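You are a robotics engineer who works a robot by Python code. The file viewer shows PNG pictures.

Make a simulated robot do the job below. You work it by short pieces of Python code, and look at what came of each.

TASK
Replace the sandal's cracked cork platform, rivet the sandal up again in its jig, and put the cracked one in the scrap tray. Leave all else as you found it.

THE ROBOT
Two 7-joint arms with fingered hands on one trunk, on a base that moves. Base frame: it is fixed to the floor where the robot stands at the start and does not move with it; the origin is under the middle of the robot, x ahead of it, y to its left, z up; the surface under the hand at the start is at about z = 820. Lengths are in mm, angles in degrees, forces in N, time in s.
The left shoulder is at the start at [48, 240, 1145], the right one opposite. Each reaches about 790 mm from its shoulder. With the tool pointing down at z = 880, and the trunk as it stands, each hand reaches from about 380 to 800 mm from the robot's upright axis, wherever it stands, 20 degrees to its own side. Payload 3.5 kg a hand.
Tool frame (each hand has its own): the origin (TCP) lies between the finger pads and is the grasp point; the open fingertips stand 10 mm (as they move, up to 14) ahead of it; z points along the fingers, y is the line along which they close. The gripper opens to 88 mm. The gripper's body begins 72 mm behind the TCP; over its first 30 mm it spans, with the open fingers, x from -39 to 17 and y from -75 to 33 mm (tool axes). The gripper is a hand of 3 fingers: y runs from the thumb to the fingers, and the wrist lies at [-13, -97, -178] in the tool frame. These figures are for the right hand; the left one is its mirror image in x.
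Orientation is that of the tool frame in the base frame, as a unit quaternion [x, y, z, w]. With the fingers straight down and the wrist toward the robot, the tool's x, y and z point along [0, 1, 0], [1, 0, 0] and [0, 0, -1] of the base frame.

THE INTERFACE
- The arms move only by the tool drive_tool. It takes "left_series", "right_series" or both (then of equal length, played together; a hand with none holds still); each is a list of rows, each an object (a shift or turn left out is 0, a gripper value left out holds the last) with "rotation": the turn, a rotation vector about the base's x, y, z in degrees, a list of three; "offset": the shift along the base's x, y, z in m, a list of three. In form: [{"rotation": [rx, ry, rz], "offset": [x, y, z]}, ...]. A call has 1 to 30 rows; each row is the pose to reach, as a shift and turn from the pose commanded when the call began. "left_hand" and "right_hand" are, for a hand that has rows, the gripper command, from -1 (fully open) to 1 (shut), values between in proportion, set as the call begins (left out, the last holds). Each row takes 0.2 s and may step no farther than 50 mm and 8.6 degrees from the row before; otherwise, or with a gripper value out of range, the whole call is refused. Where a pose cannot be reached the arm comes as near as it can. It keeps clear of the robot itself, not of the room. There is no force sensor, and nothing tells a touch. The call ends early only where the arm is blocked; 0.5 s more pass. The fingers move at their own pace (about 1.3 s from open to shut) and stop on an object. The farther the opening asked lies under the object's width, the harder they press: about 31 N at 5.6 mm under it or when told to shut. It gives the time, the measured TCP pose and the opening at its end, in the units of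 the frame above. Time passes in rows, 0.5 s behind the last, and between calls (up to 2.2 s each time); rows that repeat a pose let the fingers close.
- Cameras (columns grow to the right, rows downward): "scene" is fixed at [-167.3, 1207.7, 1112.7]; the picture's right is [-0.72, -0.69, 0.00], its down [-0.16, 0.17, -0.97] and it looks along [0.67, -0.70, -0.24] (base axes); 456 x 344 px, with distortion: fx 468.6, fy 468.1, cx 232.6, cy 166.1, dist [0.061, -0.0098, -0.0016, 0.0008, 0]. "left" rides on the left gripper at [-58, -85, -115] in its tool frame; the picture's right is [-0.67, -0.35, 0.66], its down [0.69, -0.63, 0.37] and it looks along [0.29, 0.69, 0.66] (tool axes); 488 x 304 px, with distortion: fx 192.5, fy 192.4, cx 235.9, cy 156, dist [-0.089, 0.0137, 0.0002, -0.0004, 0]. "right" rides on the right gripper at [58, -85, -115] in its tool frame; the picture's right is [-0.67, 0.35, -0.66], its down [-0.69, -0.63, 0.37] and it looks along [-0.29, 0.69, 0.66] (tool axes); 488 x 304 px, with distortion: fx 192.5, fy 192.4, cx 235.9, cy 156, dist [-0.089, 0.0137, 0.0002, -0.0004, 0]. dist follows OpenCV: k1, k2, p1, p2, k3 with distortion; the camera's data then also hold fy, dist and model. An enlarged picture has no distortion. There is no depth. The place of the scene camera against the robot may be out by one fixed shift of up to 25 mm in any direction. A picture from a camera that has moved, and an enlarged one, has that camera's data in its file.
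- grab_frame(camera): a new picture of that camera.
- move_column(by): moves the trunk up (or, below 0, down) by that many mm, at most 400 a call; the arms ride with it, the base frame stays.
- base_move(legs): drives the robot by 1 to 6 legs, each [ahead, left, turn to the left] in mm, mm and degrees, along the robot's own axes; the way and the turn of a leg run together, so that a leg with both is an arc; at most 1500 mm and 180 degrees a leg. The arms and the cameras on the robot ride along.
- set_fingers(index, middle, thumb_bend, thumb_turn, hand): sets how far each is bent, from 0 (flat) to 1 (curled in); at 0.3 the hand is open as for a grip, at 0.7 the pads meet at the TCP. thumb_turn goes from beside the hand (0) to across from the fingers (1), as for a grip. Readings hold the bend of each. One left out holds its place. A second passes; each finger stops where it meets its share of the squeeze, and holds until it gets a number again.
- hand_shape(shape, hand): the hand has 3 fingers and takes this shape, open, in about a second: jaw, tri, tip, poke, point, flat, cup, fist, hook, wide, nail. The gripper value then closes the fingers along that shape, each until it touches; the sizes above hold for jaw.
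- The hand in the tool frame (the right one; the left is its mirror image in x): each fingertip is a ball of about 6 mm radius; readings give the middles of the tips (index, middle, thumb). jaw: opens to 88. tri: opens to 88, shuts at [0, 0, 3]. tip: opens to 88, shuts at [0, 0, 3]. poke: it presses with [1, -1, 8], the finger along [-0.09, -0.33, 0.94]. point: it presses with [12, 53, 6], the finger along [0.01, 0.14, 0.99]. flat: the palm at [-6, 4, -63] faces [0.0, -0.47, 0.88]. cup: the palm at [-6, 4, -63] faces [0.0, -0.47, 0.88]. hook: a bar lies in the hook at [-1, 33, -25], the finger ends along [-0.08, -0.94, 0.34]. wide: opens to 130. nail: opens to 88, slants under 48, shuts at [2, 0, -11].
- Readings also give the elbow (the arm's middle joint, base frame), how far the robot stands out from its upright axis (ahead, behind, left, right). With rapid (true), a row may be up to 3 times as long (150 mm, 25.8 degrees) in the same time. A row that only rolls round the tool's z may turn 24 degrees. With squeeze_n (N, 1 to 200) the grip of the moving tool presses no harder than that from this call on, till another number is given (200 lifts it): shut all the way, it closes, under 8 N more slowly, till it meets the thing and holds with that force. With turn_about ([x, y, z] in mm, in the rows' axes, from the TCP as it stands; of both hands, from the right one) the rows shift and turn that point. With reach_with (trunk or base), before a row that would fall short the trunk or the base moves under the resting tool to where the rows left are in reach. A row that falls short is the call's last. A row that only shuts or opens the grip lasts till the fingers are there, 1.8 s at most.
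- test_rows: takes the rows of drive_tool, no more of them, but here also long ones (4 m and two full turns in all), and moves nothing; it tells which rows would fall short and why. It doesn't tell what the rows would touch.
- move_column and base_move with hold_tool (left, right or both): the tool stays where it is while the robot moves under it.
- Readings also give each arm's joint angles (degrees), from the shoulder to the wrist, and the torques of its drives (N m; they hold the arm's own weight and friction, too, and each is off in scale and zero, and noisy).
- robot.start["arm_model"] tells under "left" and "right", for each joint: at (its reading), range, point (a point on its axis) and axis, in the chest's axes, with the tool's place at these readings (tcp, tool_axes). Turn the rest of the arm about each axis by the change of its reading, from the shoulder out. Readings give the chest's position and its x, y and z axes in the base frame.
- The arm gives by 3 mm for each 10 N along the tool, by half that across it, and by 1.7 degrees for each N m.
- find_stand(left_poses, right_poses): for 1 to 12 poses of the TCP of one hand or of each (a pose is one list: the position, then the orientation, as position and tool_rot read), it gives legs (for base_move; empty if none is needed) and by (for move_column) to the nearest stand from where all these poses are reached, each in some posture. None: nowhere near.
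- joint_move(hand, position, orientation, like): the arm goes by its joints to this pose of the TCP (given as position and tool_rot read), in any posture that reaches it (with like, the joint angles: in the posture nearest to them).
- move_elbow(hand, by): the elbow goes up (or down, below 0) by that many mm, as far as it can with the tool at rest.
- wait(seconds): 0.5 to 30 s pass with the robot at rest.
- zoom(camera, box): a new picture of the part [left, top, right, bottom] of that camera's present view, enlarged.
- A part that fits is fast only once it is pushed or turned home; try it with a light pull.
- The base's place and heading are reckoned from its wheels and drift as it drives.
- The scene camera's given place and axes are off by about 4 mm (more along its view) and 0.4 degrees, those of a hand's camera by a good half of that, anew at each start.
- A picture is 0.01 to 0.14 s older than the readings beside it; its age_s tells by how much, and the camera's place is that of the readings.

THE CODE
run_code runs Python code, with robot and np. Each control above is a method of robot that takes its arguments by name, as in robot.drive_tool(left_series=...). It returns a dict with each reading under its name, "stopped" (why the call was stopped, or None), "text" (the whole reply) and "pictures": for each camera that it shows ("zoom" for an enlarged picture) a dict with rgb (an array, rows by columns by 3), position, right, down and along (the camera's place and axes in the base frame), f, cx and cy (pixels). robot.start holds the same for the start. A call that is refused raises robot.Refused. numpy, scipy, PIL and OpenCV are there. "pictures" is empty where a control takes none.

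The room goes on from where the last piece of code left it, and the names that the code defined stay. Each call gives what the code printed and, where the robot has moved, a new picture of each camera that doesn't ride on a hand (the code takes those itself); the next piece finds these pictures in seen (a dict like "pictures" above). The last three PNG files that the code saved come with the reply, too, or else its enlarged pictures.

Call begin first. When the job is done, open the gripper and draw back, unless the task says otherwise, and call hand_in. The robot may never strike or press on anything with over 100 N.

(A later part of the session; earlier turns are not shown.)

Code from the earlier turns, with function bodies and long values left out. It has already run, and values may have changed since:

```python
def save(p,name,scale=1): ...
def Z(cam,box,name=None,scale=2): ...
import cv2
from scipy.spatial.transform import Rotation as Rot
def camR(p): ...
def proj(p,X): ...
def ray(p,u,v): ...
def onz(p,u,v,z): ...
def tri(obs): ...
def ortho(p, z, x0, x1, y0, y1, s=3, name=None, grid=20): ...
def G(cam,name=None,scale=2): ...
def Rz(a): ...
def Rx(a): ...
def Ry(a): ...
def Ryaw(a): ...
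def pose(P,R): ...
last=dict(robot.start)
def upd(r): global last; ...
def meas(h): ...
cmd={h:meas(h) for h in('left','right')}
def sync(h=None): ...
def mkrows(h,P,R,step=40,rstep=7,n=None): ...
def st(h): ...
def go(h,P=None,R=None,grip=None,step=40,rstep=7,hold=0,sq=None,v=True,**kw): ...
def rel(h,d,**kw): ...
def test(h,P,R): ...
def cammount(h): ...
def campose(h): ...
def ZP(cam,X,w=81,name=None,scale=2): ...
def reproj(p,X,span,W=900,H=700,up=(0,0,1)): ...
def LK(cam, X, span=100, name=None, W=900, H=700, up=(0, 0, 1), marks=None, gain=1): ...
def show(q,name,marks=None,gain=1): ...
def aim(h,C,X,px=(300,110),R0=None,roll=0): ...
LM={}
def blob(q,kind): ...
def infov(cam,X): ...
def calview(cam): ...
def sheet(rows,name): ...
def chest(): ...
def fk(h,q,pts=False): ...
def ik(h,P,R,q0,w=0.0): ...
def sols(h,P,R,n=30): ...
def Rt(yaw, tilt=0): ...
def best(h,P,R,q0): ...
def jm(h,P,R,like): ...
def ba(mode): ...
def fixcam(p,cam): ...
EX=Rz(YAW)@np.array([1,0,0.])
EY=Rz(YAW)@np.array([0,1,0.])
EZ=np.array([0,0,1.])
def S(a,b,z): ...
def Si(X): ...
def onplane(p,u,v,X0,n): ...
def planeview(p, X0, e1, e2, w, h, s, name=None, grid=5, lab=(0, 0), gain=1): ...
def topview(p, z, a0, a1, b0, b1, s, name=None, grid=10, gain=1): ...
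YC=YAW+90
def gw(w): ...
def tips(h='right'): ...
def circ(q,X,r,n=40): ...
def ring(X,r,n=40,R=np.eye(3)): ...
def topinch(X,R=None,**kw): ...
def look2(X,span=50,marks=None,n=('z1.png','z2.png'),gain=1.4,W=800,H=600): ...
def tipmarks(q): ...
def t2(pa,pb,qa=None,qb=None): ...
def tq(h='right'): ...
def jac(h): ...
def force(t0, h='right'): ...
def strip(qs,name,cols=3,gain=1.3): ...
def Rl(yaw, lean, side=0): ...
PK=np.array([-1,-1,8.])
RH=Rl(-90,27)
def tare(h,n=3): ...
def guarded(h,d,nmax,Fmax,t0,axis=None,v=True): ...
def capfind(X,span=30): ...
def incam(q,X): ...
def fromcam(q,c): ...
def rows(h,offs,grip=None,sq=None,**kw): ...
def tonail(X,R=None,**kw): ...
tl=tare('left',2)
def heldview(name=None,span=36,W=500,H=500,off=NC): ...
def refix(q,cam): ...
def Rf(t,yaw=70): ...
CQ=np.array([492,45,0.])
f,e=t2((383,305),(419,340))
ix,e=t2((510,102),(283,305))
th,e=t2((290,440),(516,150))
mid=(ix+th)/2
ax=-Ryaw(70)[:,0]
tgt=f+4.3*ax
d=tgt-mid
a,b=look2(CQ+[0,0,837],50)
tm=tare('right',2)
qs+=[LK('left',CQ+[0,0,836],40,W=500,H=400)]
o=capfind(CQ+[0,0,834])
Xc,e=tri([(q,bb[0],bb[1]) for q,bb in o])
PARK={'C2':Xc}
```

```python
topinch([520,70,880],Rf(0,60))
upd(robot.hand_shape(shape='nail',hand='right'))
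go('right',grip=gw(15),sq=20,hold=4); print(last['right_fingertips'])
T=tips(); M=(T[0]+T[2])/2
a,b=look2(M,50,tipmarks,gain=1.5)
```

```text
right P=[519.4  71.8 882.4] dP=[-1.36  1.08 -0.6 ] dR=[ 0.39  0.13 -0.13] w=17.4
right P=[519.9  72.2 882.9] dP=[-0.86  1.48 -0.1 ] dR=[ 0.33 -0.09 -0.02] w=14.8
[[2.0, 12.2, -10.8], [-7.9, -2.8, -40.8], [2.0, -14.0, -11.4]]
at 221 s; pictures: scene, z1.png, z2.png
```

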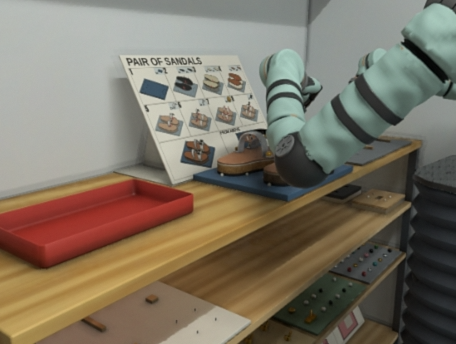

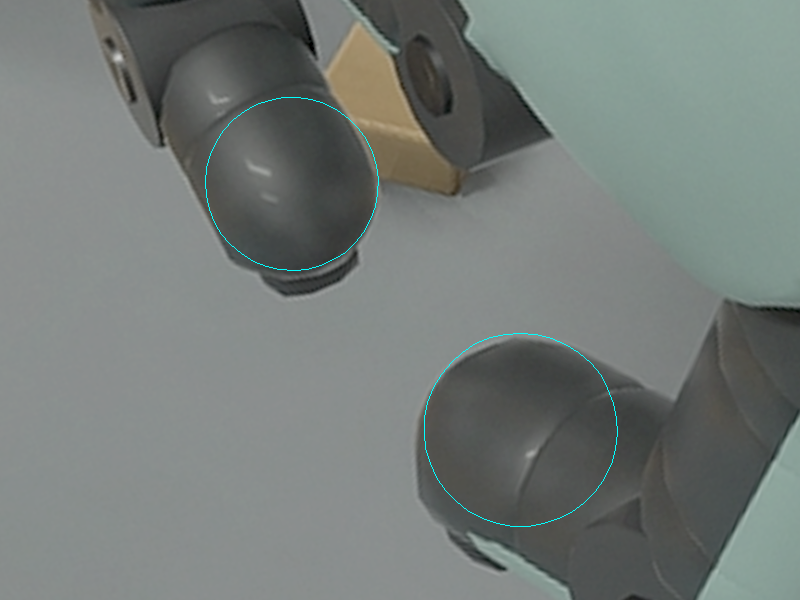

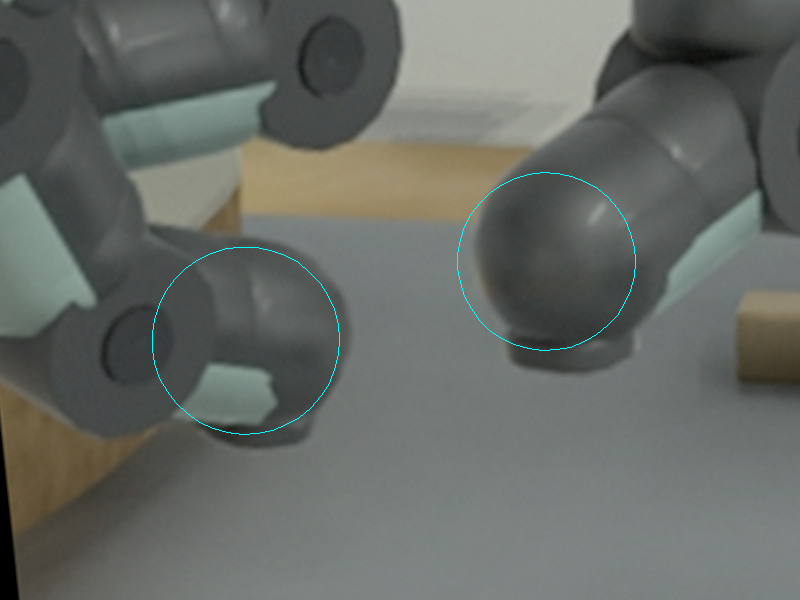

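```python
ix,e=t2((291,186),(257,332)); print(e); th,e=t2((516,437),(570,248)); print(e)
mid=(ix+th)/2; NAIL=incam(a,mid); P,R=a['tcp']; print(NAIL,R.T@(ix-P),R.T@(th-P))
NC=np.array([2.3,-1.0,-11.2])
go('right',(500,90,960),Rt(YC,-4))
rel('left',[0,0,30])
def lhold(a_,b_,F=24,R=None):
    global tl
    R=RH if R is None else R
    go('left',S(a_,b_+10,985)-R@PK,R); go('left',S(a_,b_,900)-R@PK,R); go('left',S(a_,b_,871)-R@PK,R,step=15); tl=tare('left',2)
    rel('left',[0,0,-8],step=4,v=False); print(force(tl,'left')); guarded('left',[0,0,-2.5],6,F,tl)
lhold(15,44)
tonail(S(75,-45,965),Rt(YC,-4))
q=LK('right',LM['C4'],60,'z1.png',W=700,H=600); bb=blob(q,'gold'); print(Si(onz(q,bb[0],bb[1],872)),bb[2]/(700/60)**2, Si(q['position']))
G('left','l.png')
```

```text
0.01901150953900304
0.027418210002696643
[ -1.22  21.82 140.75] [  2.41  11.62 -11.3 ] [  3.09 -15.01 -12.33]
right P=[499.5  90.  959.9] dP=[-0.5  0.  -0.1] dR=[0.01 0.14 0.3 ] w=14.8
left P=[518.3 256.8 996.8] dP=[ 0.59 -0.41  0.03] dR=[ 0.09 -0.    0.23] w=0.1
left P=[444.1 444.5 992.9] dP=[ 3.   -0.32  0.27] dR=[-0.03  0.05  0.1 ] w=0.1
left P=[443.2 434.2 907.8] dP=[ 0.93 -0.68  0.17] dR=[-0.03  0.16  0.08] w=0.1
left P=[442.8 435.3 879.1] dP=[0.53 0.42 0.47] dR=[-0.03  0.16  0.08] w=0.1
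[ 1.95 -0.71  2.75]
   [ 15.88  46.64 868.13] dP [0.53 0.02 3.77] F [2.35 1.46 8.93]
   [ 15.88  46.64 865.63] dP [-1.07  0.42  5.97] F [-0.36  0.43 12.71]
   [ 15.88  46.64 863.13] dP [-1.27  0.62  8.47] F [ 2.22  1.41 19.36]
   [ 15.88  46.64 860.63] dP [0.73 0.52 9.67] F [ 3.14  1.81 24.16]
right P=[513.4 353.2 954.7] dP=[0.33 1.27 1.03] dR=[-0.12  0.24  0.07] w=14.8
[ 46.01 -59.93 872.  ] 124.71795918367349 [  28.39 -127.63 1073.06]
at 234 s; pictures: scene, z1.png, l.png
```

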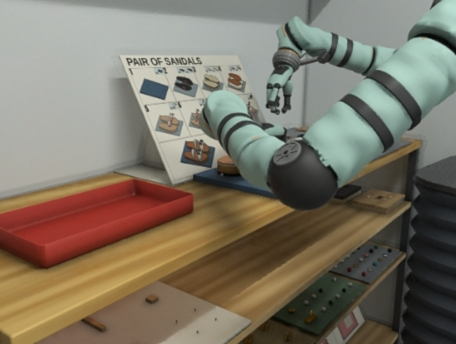

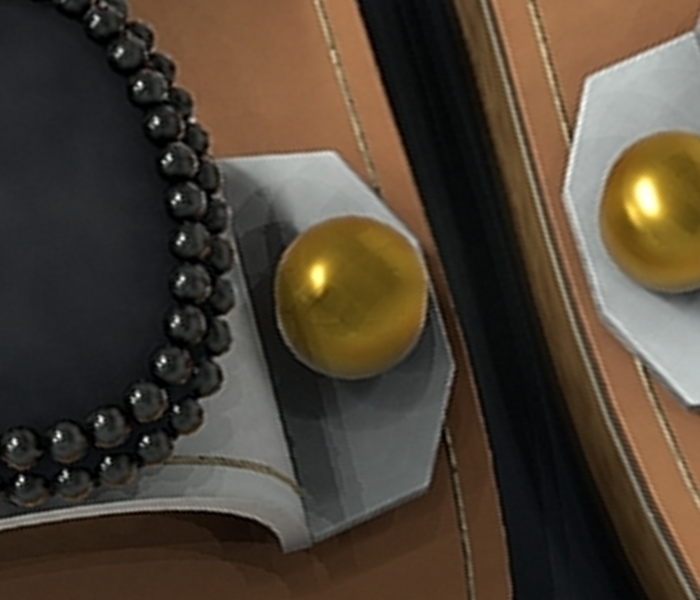

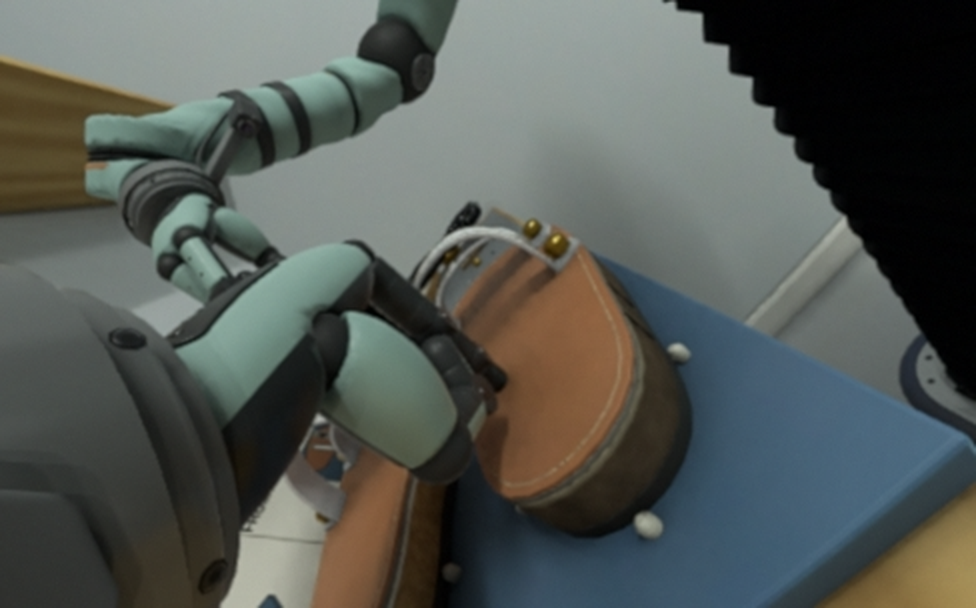

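```python
q2=LK('right',LM['D3'],30,W=300,H=300); bb=blob(q2,'gold'); print('D3',Si(onz(q2,bb[0],bb[1],872)),Si(LM['D3']),bb[2]/100)
go('right',grip=gw(16),hold=2)
tonail(S(46,-60,945)); tonail(S(46,-60,915),step=15); tr=tare('right',2)
guarded('right',[0,0,-6],4,2,tr)
a=LK('right',LM['C4']+[0,0,8],60,W=800,H=700); show(a,'z1.png',[fromcam(a,NAIL)],1.3); print(Si(fromcam(a,NAIL)))
```

```text
D3 [ 75.35 -59.31 872.  ] [ 74.78 -60.44 872.06] 124.87
right P=[512.9 353.1 954.7] dP=[-0.17  1.17  1.03] dR=[-0.12  0.24  0.07] w=16.2
right P=[486.6 333.4 934.5] dP=[ 0.59 -0.25  0.83] dR=[-0.    0.13  0.07] w=16.2
right P=[485.5 333.3 903.1] dP=[-0.51 -0.35 -0.57] dR=[-0.    0.13  0.07] w=16.2
   [ 47.51 -59.   897.67] dP [-1.11 -0.45  1.53] F [ 0.1  -0.48  0.52]
   [ 47.51 -59.   891.67] dP [-0.81 -0.55  1.13] F [-0.13 -0.22 -0.08]
   [ 47.51 -59.   885.67] dP [-2.01 -0.85  0.03] F [0.15 0.04 0.01]
   [ 47.51 -59.   879.67] dP [-0.61  0.45  0.63] F [0.63 0.36 0.22]
[ 44.99 -60.1  892.54]
at 242 s; pictures: scene, z1.png
```

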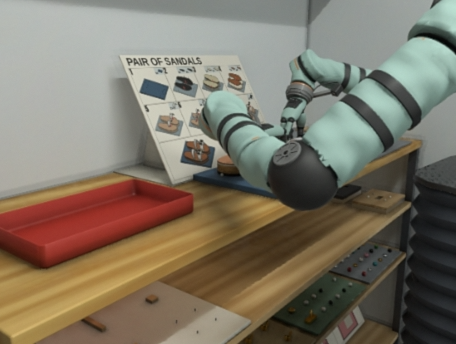

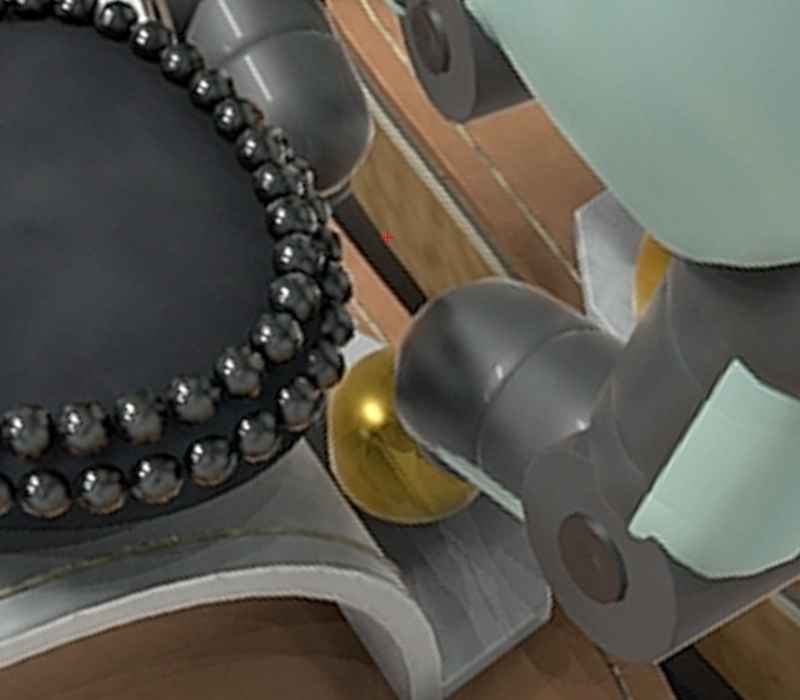

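```python
def capsil(q,X):
    prof=[(6.3,-4.35),(6.3,1.0),(5.9,2.4),(4.9,3.6),(3.2,4.3),(0.1,4.45)]
    pts=np.vstack([ring(np.asarray(X)+[0,0,z],r,32) for r,z in prof]); uv=proj(q,pts).astype(np.float32)
    idx=cv2.convexHull(uv,returnPoints=False).ravel(); return pts[np.r_[idx,idx[0]]]
cap=onz(a,409,436,872); d=cap-fromcam(a,NAIL); print(Si(cap),d@EX,d@EY)
rel('right',[d[0],d[1],0])
guarded('right',[0,0,-6],2,2,tr); guarded('right',[0,0,-1.5],6,2,tr)
a=LK('right',LM['C4']+[0,0,3],45,W=800,H=700); N=fromcam(a,NAIL); print(Si(N)); show(a,'z1.png',[N,capsil(a,N-[0,0,2.5])],1.3)
```

```text
[ 45.35 -62.58 872.  ] 0.3547351646414922 -2.4809093213586793
right P=[485.6 331.8 880.6] dP=[-1.06  0.57  0.93] dR=[0.01 0.02 0.07] w=16.2
   [ 47.87 -61.48 873.67] dP [-0.76  0.07  0.23] F [ 0.03 -0.34  0.05]
   [ 47.87 -61.48 867.67] dP [-1.46 -1.13  0.73] F [ 0.16  0.16 -0.23]
   [ 47.87 -61.48 866.17] dP [-1.46  0.47  0.33] F [ 0.21 -0.63  0.84]
   [ 47.87 -61.48 864.67] dP [-0.46 -0.53 -0.87] F [ 0.44 -0.    0.44]
   [ 47.87 -61.48 863.17] dP [-0.06 -0.23 -1.67] F [ 0.18 -0.93  1.28]
   [ 47.87 -61.48 861.67] dP [ 0.54 -0.23 -0.17] F [ 0.78 -0.38  1.09]
   [ 47.87 -61.48 860.17] dP [ 0.54 -0.43  0.83] F [1.32 0.98 4.6 ]
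[ 46.39 -63.25 874.27]
at 247 s; pictures: scene, z1.png
```

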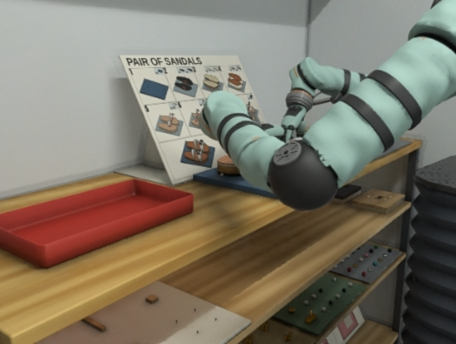

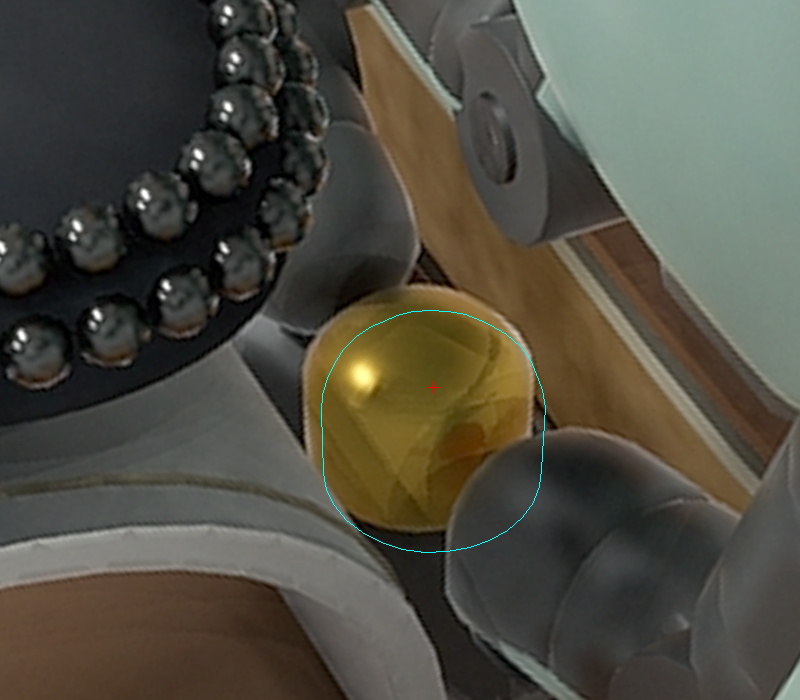

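```python
u0=proj(a,N-[0,0,2.5]); cap=onz(a,u0[0]-15,u0[1]-23,N[2]-2.5); d=cap-N; print(d@EX,d@EY)
rel('right',[d[0],d[1],2],v=False); rel('right',[0,0,-1.5],v=False)
def popcap(X,sq=14,n=7,first=2.0):
    go('right',grip=1,sq=4,hold=1,v=False); print('4N',last['right_fingertips'][::2],force(tr))
    qs=[LK('right',X+[0,0,3],36,W=400,H=400)]
    go('right',grip=1,sq=sq,v=False); print(sq,last['right_fingertips'][::2],force(tr))
    qs.append(LK('right',X+[0,0,3],36,W=400,H=400)); Fmin=0
    for i in range(n):
        rel('right',[0,0,first if i==0 else 1.5],v=False); F=force(tr); print(last['right_fingertips'][::2],F)
        if Fmin<-2.3 and F[2]>Fmin+2 or i==n-1:
            go('right',grip=1,sq=5,v=False); qs.append(LK('right',X+[0,0,3],36,W=400,H=400)); break
        qs.append(LK('right',X+[0,0,3],36,W=400,H=400)); Fmin=min(Fmin,F[2])
    strip(qs,'s.png',3)
popcap(LM['C4'],sq=16,n=6)
```

```text
0.09568440717564977 1.9434485024971857
4N [[2.8, 10.5, -11.3], [2.5, -13.1, -12.7]] [ 1.15 -0.1   4.21]
16 [[8.9, 5.8, -11.6], [1.5, -8.7, -13.3]] [11.62  5.78  2.34]
[[4.0, 5.6, -10.3], [0.6, -6.2, -12.6]] [-0.09  1.7   0.21]
[[3.0, 6.3, -9.5], [1.0, -7.9, -13.5]] [ 0.17  1.94 -0.77]
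[[3.5, 5.6, -12.7], [-1.9, -8.6, -12.4]] [ 0.28 -0.41  1.05]
[[3.5, 5.6, -12.7], [-1.9, -8.6, -12.4]] [ 0.7   0.55 -0.49]
[[3.5, 5.6, -12.7], [-1.9, -8.6, -12.4]] [ 1.18  0.72 -0.08]
[[3.5, 5.6, -12.7], [-1.9, -8.6, -12.4]] [ 0.45 -0.29  0.32]
at 255 s; pictures: scene, s.png
```

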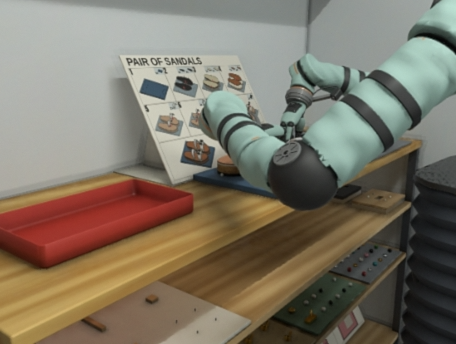

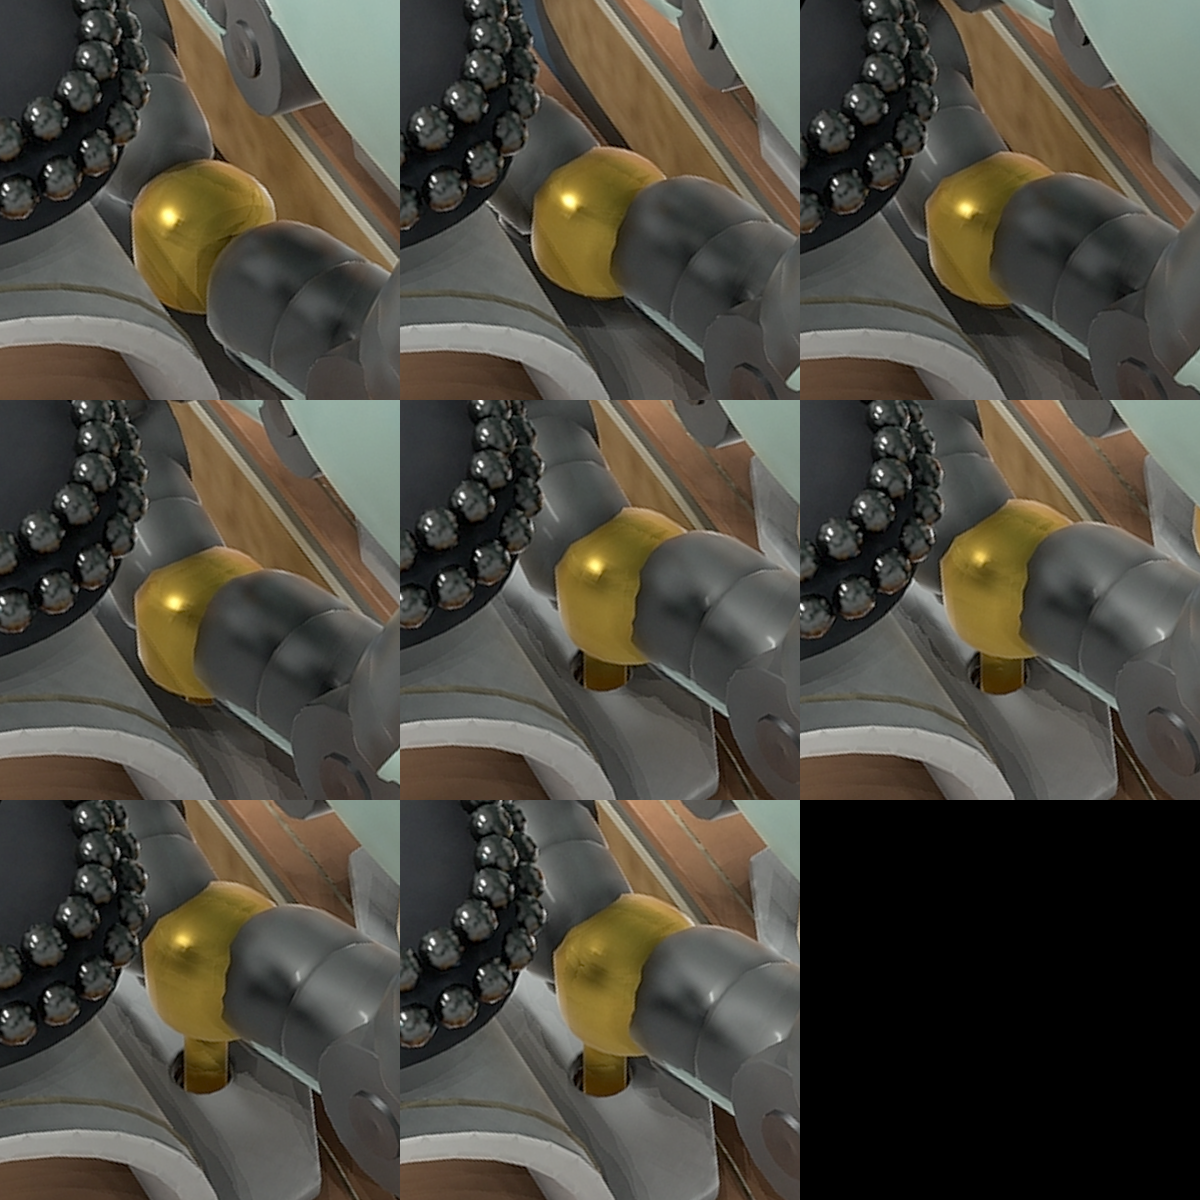

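```python
rel('right',[0,0,5],step=3); h0=heldview(W=400,H=400)
rel('right',[0,0,12],step=6); h1=heldview(W=400,H=400)
rel('right',[0,0,50],step=25)
PK4=np.array([545,45,0.])
tonail(PK4+[0,0,945]); tonail(PK4+[0,0,848],step=30)
h2=heldview(W=400,H=400); tm=tare('right',2)
guarded('right',[0,0,-4],2,2,tm); guarded('right',[0,0,-1],7,1.6,tm)
h3=heldview(W=400,H=400); strip([h0,h1,h2,h3],'s.png',2); print(last['right_fingertips'])
```

```text
right P=[487.  333.  875.5] dP=[ 0.48 -0.17  0.33] dR=[-0.11  0.01 -0.04] w=2.6
right P=[486.6 332.5 888. ] dP=[ 0.08 -0.67  0.83] dR=[-0.11  0.01 -0.04] w=1.9
right P=[487.2 331.3 937.2] dP=[ 0.68 -1.87  0.03] dR=[-0.11  0.01 -0.04] w=1.9
right P=[545.4  45.9 934.2] dP=[-0.99 -0.27  0.53] dR=[-0.11  0.01  0.07] w=1.9
right P=[545.1  45.2 838.1] dP=[-1.29 -0.97  1.43] dR=[-0.11  0.01 -0.04] w=1.8
   [  73.93 -351.56  832.67] dP [ 0.41 -1.37  1.93] F [ 0.13 -0.5   0.9 ]
   [  73.93 -351.56  828.67] dP [-2.29  0.23  0.93] F [-0.07 -0.1   0.34]
   [  73.93 -351.56  827.67] dP [-0.49 -1.07  1.13] F [-0.24 -0.52  0.72]
   [  73.93 -351.56  826.67] dP [-1.39 -0.07  0.03] F [-0.69 -0.47  1.12]
   [  73.93 -351.56  825.67] dP [-0.99  1.23  1.33] F [-0.26 -0.32  0.23]
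   [  73.93 -351.56  824.67] dP [-1.09 -0.87  0.33] F [-0.22 -0.23  0.28]
   [  73.93 -351.56  823.67] dP [-0.09  0.03  1.93] F [ 0.24 -0.17  0.39]
   [  73.93 -351.56  822.67] dP [-0.79 -0.07  1.13] F [-0.17 -0.59  1.01]
   [  73.93 -351.56  821.67] dP [-0.59 -0.07  0.53] F [-0.43  0.12  2.04]
[[3.8, 6.1, -10.8], [-7.2, -2.0, -48.0], [0.0, -9.8, -12.6]]
at 267 s; pictures: scene, s.png
```

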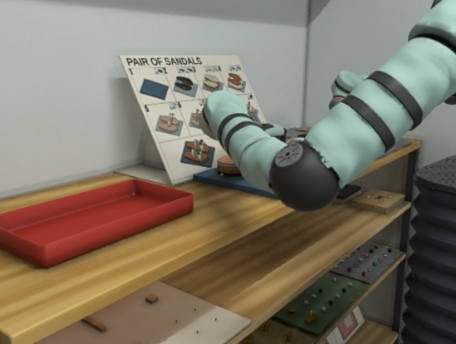

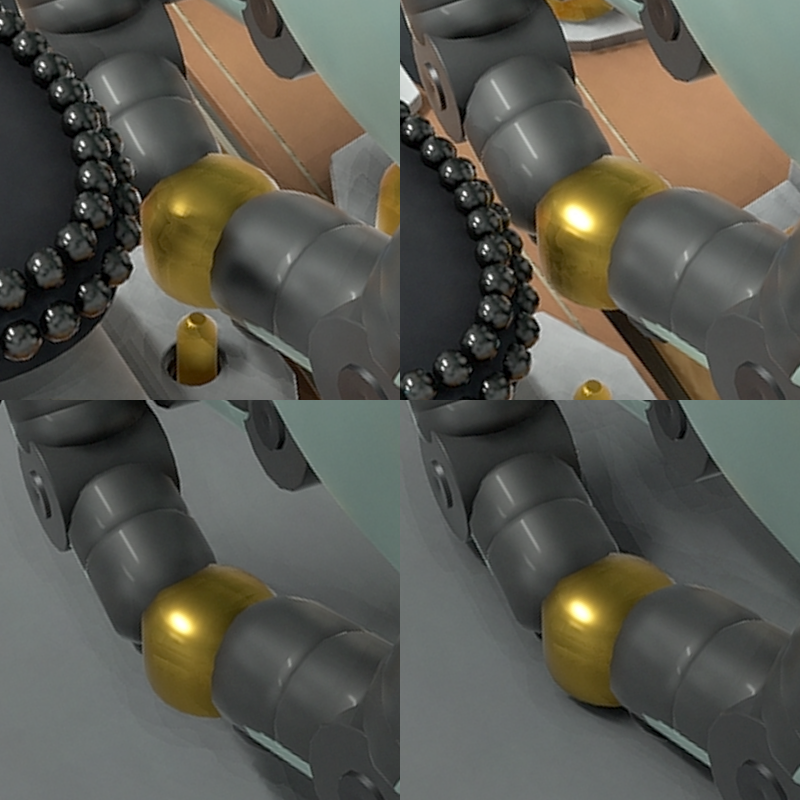

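```python
def release(X,w=17,h=20):
    go('right',grip=1,sq=1,hold=2,v=False); print(last['right_fingertips'][::2]); qs=[LK('right',X,40,W=400,H=400)]
    go('right',grip=gw(w),hold=3,v=False); print(last['right_fingertips'][::2]); qs.append(LK('right',X,40,W=400,H=400))
    rel('right',[0,0,h],step=7,v=False); qs.append(LK('right',X,40,W=400,H=400)); strip(qs,'s.png',3); return qs[-1]
q=release(PK4+[0,0,833])
```

```text
[[3.2, 5.9, -9.8], [0.2, -9.5, -12.7]]
[[2.2, 15.5, -11.4], [1.0, -17.7, -11.5]]
at 271 s; pictures: scene, s.png
```

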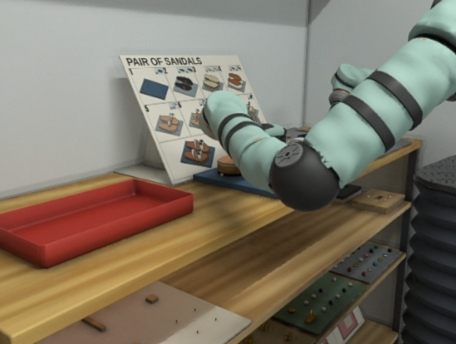

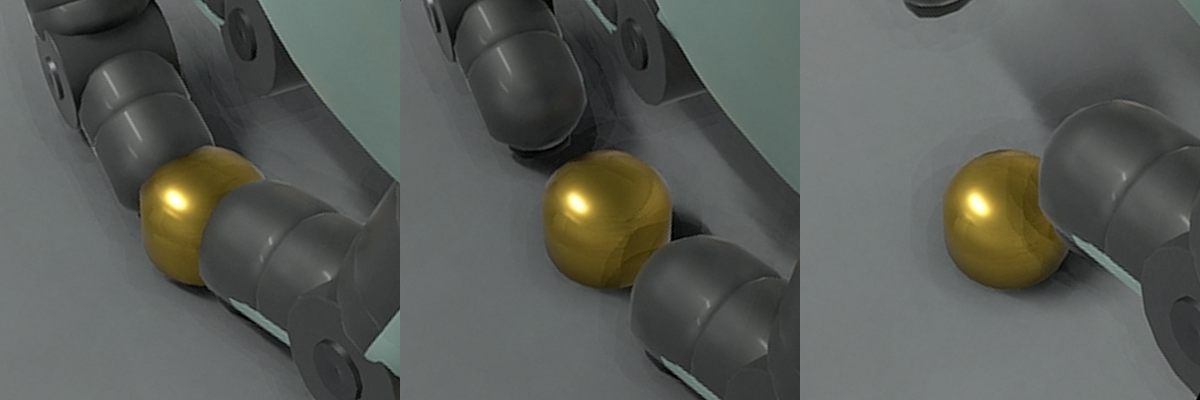

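```python
PARK['C4']=onz(q,208,220,832.3); print(PARK)
go('right',cmd['right'][0]+[0,0,110],Rt(YC,0))
upd(robot.hand_shape(shape='jaw',hand='right'))
rel('left',[0,0,22],step=10)
go('left',S(-12,82,880)-RH@PK); go('left',S(-12,82,871)-RH@PK); tl=tare('left',2)
rel('left',[0,0,-8],step=4,v=False); guarded('left',[0,0,-2.5],6,12,tl)
JC=np.array([-1.5,-0.7,3.0])
def tojaw(X,R=None,**kw):
    R=cmd['right'][1] if R is None else R
    return go('right',np.asarray(X,float)-R@JC,R,**kw)
tojaw(S(0,-1,965),grip=gw(32),sq=20); tojaw(S(0,-1,930),step=15); tr=tare('right',2)
print(last['right_fingertips'])
def tip3(q): return [circ(q,t,5.7) for t in tips()]
a,b=look2(S(0,0,920),80,tip3)
```

```text
{'C2': array([493.94,  43.63, 832.21]), 'C4': array([544.99,  42.88, 832.3 ])}
right P=[547.   47.7 952.1] dP=[0.61 1.53 0.43] dR=[ 0.01 -0.11 -0.05] w=20.5
left P=[444.3 433.4 883.4] dP=[ 2.03 -1.48  0.77] dR=[-0.03  0.16  0.08] w=0.1
left P=[411.5 468.6 888.6] dP=[ 0.48 -0.87  0.97] dR=[-0.14  0.16  0.08] w=0.1
left P=[411.7 469.9 879.8] dP=[0.68 0.43 1.17] dR=[-0.14  0.08  0.21] w=0.1
   [-11.12  84.64 868.13] dP [ 1.08 -0.67  3.67] F [1.64 1.14 9.22]
   [-11.12  84.64 865.63] dP [ 1.08 -0.17  5.87] F [ 1.99  2.15 15.38]
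right P=[430.2 386.2 968.1] dP=[-0.29 -0.03  0.1 ] dR=[ 0.11  0.01 -0.05] w=30.8
right P=[430.2 387.2 933.3] dP=[-0.29  0.97  0.3 ] dR=[ 0.11  0.01 -0.05] w=30.8
[[4.9, 21.9, 4.2], [-9.3, 22.1, 2.5], [0.4, -22.8, 3.0]]
at 283 s; pictures: scene, z1.png, z2.png
```

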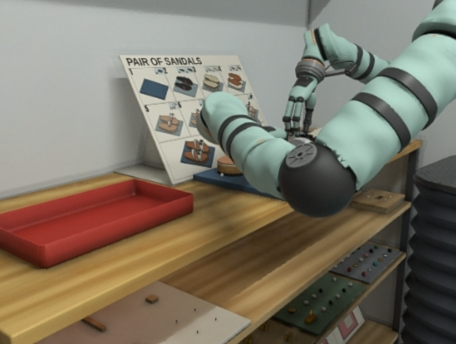

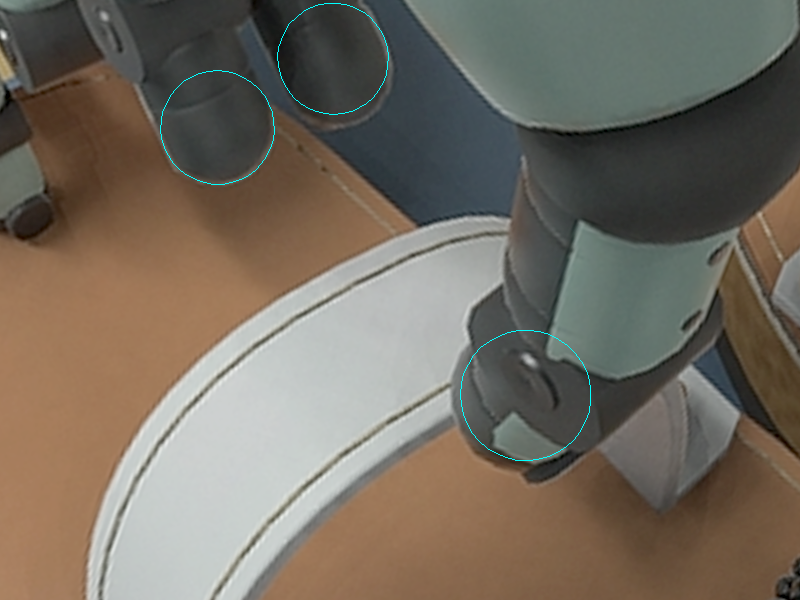

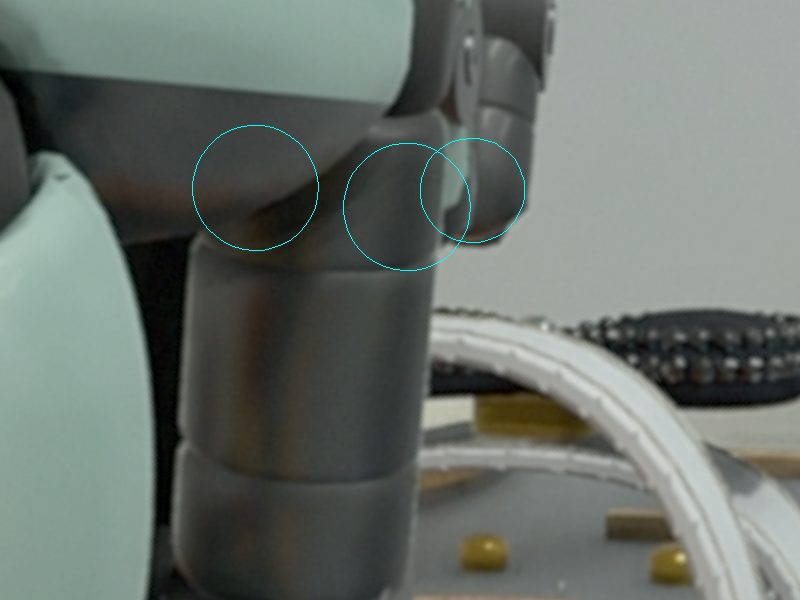

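```python
print('edge top',Si(onplane(b,445,331,S(0,9.5,0),EY)),'edge bot',Si(onplane(b,445,358,S(0,9.5,0),EY)))
th,e=t2((520,403),(477,183)); print('thumb',Si(th),e,[Si(t) for t in tips()])
print('corner',Si(onz(a,663,511,865.5)))
rel('right',[0,0,-14],step=7); print(force(tr))
go('right',grip=1,sq=6,hold=2); print(last['right_fingertips'],force(tr))
a,b=look2(S(-15,0,900),110,None)
```

```text
edge top [ -6.98   9.5  917.66] edge bot [ -6.98   9.5  915.08]
thumb [ -2.96 -22.71 931.36] 0.39952666897661565 [array([ -6.66,  22.52, 929.64]), array([  7.54,  22.7 , 931.35]), array([ -2.2 , -22.19, 930.75])]
corner [ 32.98 -12.23 865.5 ]
right P=[430.9 386.5 920.9] dP=[0.41 0.27 1.9 ] dR=[-0.   -0.   -0.05] w=30.8
[ 0.03 -0.01 -0.1 ]
right P=[430.9 386.4 921.4] dP=[0.41 0.17 2.4 ] dR=[ 0.11  0.01 -0.05] w=17.3
[[4.9, 12.3, 4.2], [-9.1, 13.9, 4.0], [-0.2, -17.8, 1.6]] [-0.27 -0.39  0.49]
at 285 s; pictures: scene, z1.png, z2.png
```

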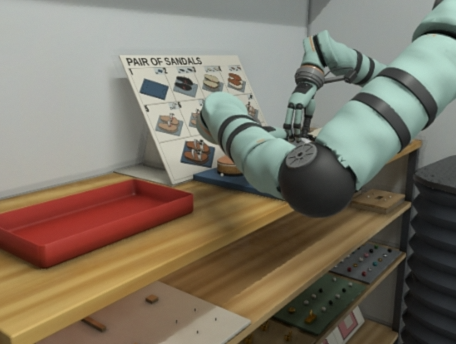

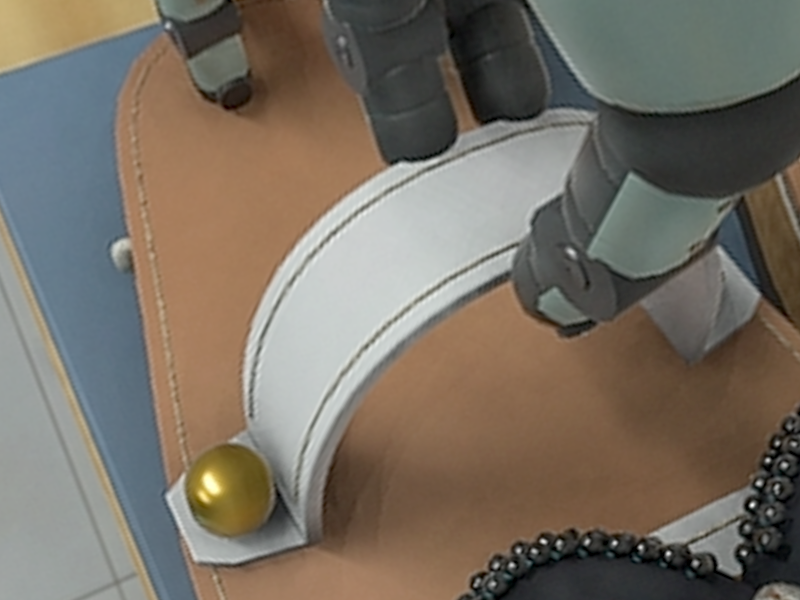

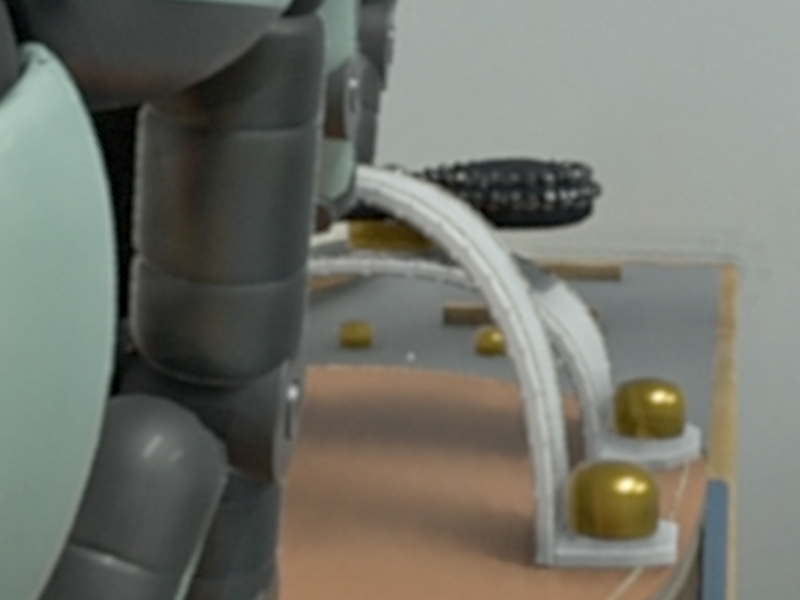

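```python
def rock(piv,axis,ang,h='right',**kw):
    Q=Rot.from_rotvec(np.asarray(axis)*ang,degrees=True).as_matrix(); P,R=cmd[h]
    return go(h,piv+Q@(P-piv),Q@R,v=False,**kw)
G0=cmd['right']
go('right',grip=1,sq=10,v=False)
qs=[LK('left',LM['C1'],30,W=400,H=300),LK('right',LM['C2'],40,W=400,H=300)]
for i in range(3):
    rock(S(-53,0,865.5),-EY,1.3); print(last['right_fingertips'],force(tr))
    qs+=[LK('left',LM['C1'],30,W=400,H=300),LK('right',LM['C2'],40,W=400,H=300)]
strip(qs[::2]+qs[1::2],'s.png',4)
```

```text
[[6.4, 13.0, 3.4], [-9.9, 13.5, 3.4], [-0.8, -15.6, 1.9]] [2.27 0.61 2.04]
[[4.9, 12.5, 3.7], [-9.7, 12.8, 2.9], [-0.8, -15.6, 1.9]] [2.57 0.46 2.59]
[[5.6, 12.6, 3.5], [-8.9, 13.2, 2.6], [-0.7, -15.9, 2.7]] [ 3.16 -0.46  2.79]
at 288 s; pictures: scene, s.png
```

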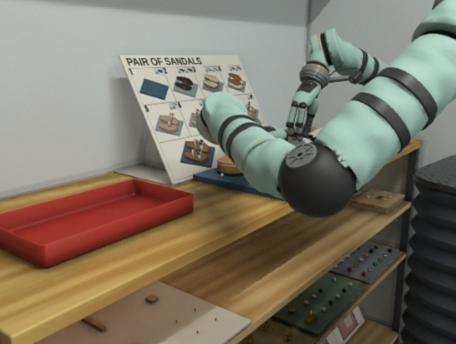

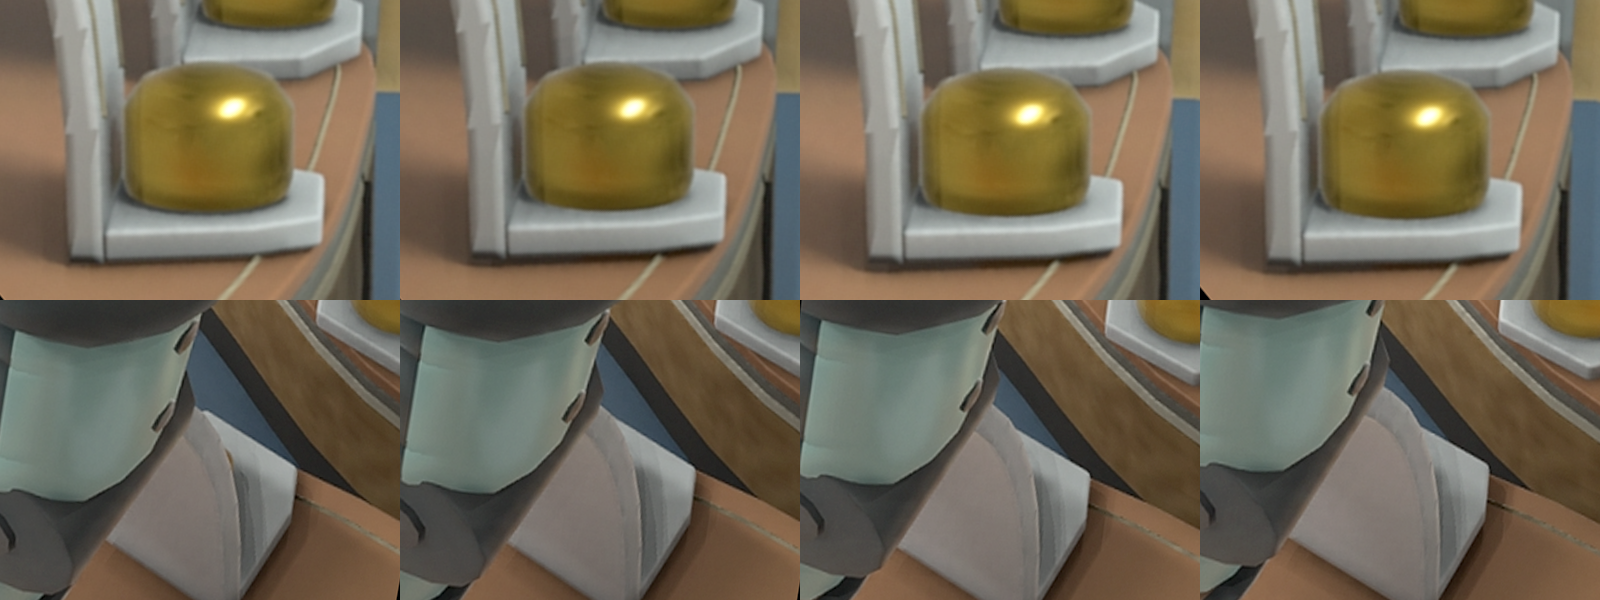

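```python
def wrench(t0,h='right'):
    J=jac(h); w=np.array([1,1,1,1,4,4,4.]); A_=np.vstack([J*w[:,None],np.diag([0,0,0,1.,1,1])*0.5]); W=-np.linalg.lstsq(A_,np.r_[(tq(h)-t0)*w,np.zeros(6)],rcond=None)[0]
    B=np.array([EX,EY,EZ]); return np.r_[B@W[:3],B@W[3:]]
print(wrench(tr))
qs=[]
for i in range(3):
    rock(S(-53,0,865.5),-EY,0.7); rel('right',[0,0,1],v=False); print(last['right_fingertips'],force(tr),wrench(tr))
    qs+=[LK('left',LM['C1']+[8,0,8],50,W=500,H=450),LK('right',S(0,0,880),130,W=500,H=450)]
strip(qs[::2]+qs[1::2],'s.png',3)
```

```text
[ 5.21  1.89  3.31 -0.57  0.4   0.23]
[[5.0, 9.9, 2.7], [-8.5, 12.6, 2.7], [-0.2, -10.8, 2.0]] [0.79 1.46 4.04] [2.45 1.57 3.79 0.05 0.31 0.2 ]
[[5.0, 9.9, 2.7], [-8.5, 12.6, 2.7], [0.4, -12.3, 1.3]] [0.07 0.13 0.11] [ 0.77  0.32  0.08 -0.03  0.14  0.06]
[[4.6, 5.0, 1.7], [-8.6, 8.9, 1.8], [1.1, -4.8, -0.6]] [0.34 0.17 0.44] [ 0.79 -0.14  0.25  0.11  0.08  0.07]
at 292 s; pictures: scene, s.png
```

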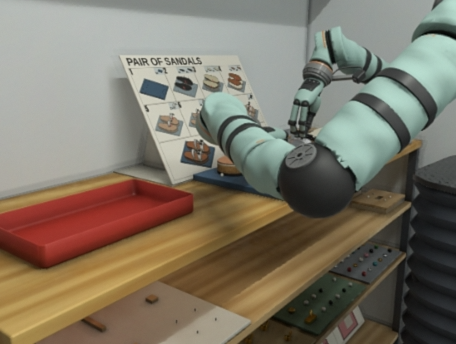

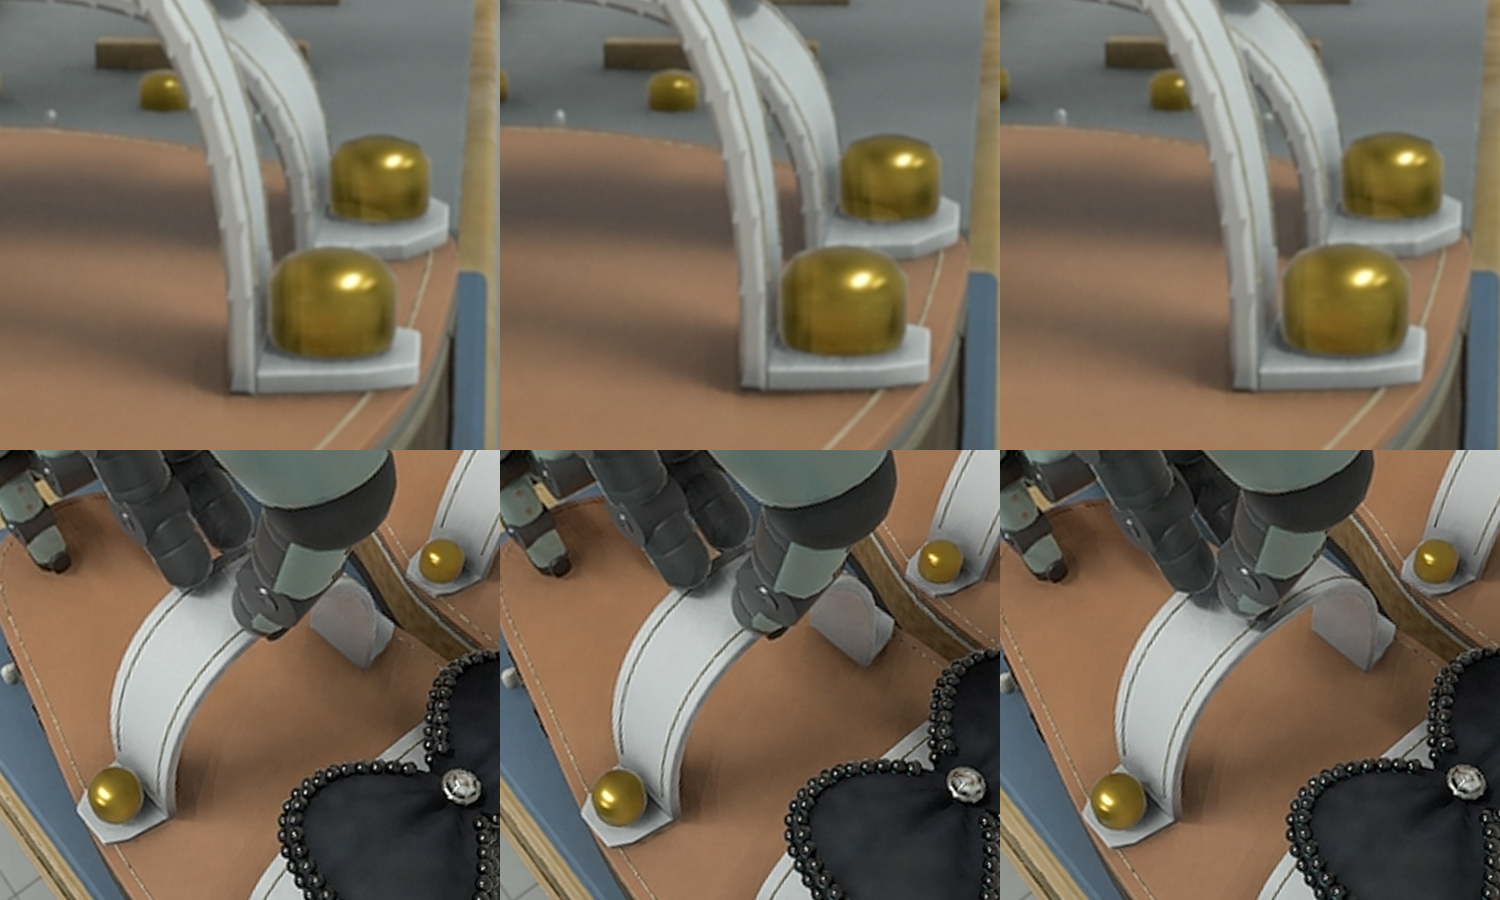

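```python
go('right',cmd['right'][0]+[0,0,2],grip=gw(32),hold=2)
go('right',G0[0]+[0,0,8]+2*EX-1*EY,G0[1]); rel('right',[0,0,-14],step=7); tr=tare('right',2)
go('right',grip=gw(14),sq=8,hold=3); print(last['right_fingertips'],force(tr))
qs=[LK('left',LM['C1']+[8,0,8],50,W=400,H=400),LK('right',S(15,0,890),110,W=400,H=400)]
for i in range(3):
    rel('right',[0,0,1.5]-0.7*EX,v=False); print(last['right_fingertips'],force(tr))
    qs+=[LK('left',LM['C1']+[8,0,8],50,W=400,H=400),LK('right',S(15,0,890),110,W=400,H=400)]
strip(qs[::2]+qs[1::2],'s.png',4)
```

```text
right P=[424.5 385.6 929.7] dP=[-0.12  0.06  0.61] dR=[ 0.11  0.15 -0.26] w=31.5
right P=[433.2 383.9 928.5] dP=[ 0.61 -1.57  1.5 ] dR=[ 0.12 -0.11  0.07] w=31.5
right P=[432.9 384.  912.9] dP=[ 0.31 -1.47 -0.1 ] dR=[ 0.12 -0.11  0.07] w=31.5
right P=[431.9 384.1 912.2] dP=[-0.69 -1.37 -0.8 ] dR=[ 0.12 -0.11  0.07] w=17.1
[[4.8, 12.3, 3.1], [-10.5, 11.5, 2.8], [0.5, -12.7, 2.3]] [-1.73 -0.57 -2.61]
[[5.3, 11.9, 1.7], [-9.5, 11.1, 2.8], [-0.3, -11.9, 1.4]] [-0.36 -0.15 -0.54]
[[5.3, 11.9, 1.7], [-9.5, 11.1, 2.8], [-0.3, -11.9, 1.4]] [-0.18  0.1  -0.58]
[[5.3, 11.9, 1.7], [-9.5, 11.1, 2.8], [-0.3, -11.9, 1.4]] [-0.21 -0.4  -0.61]
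at 299 s; pictures: scene, s.png
```

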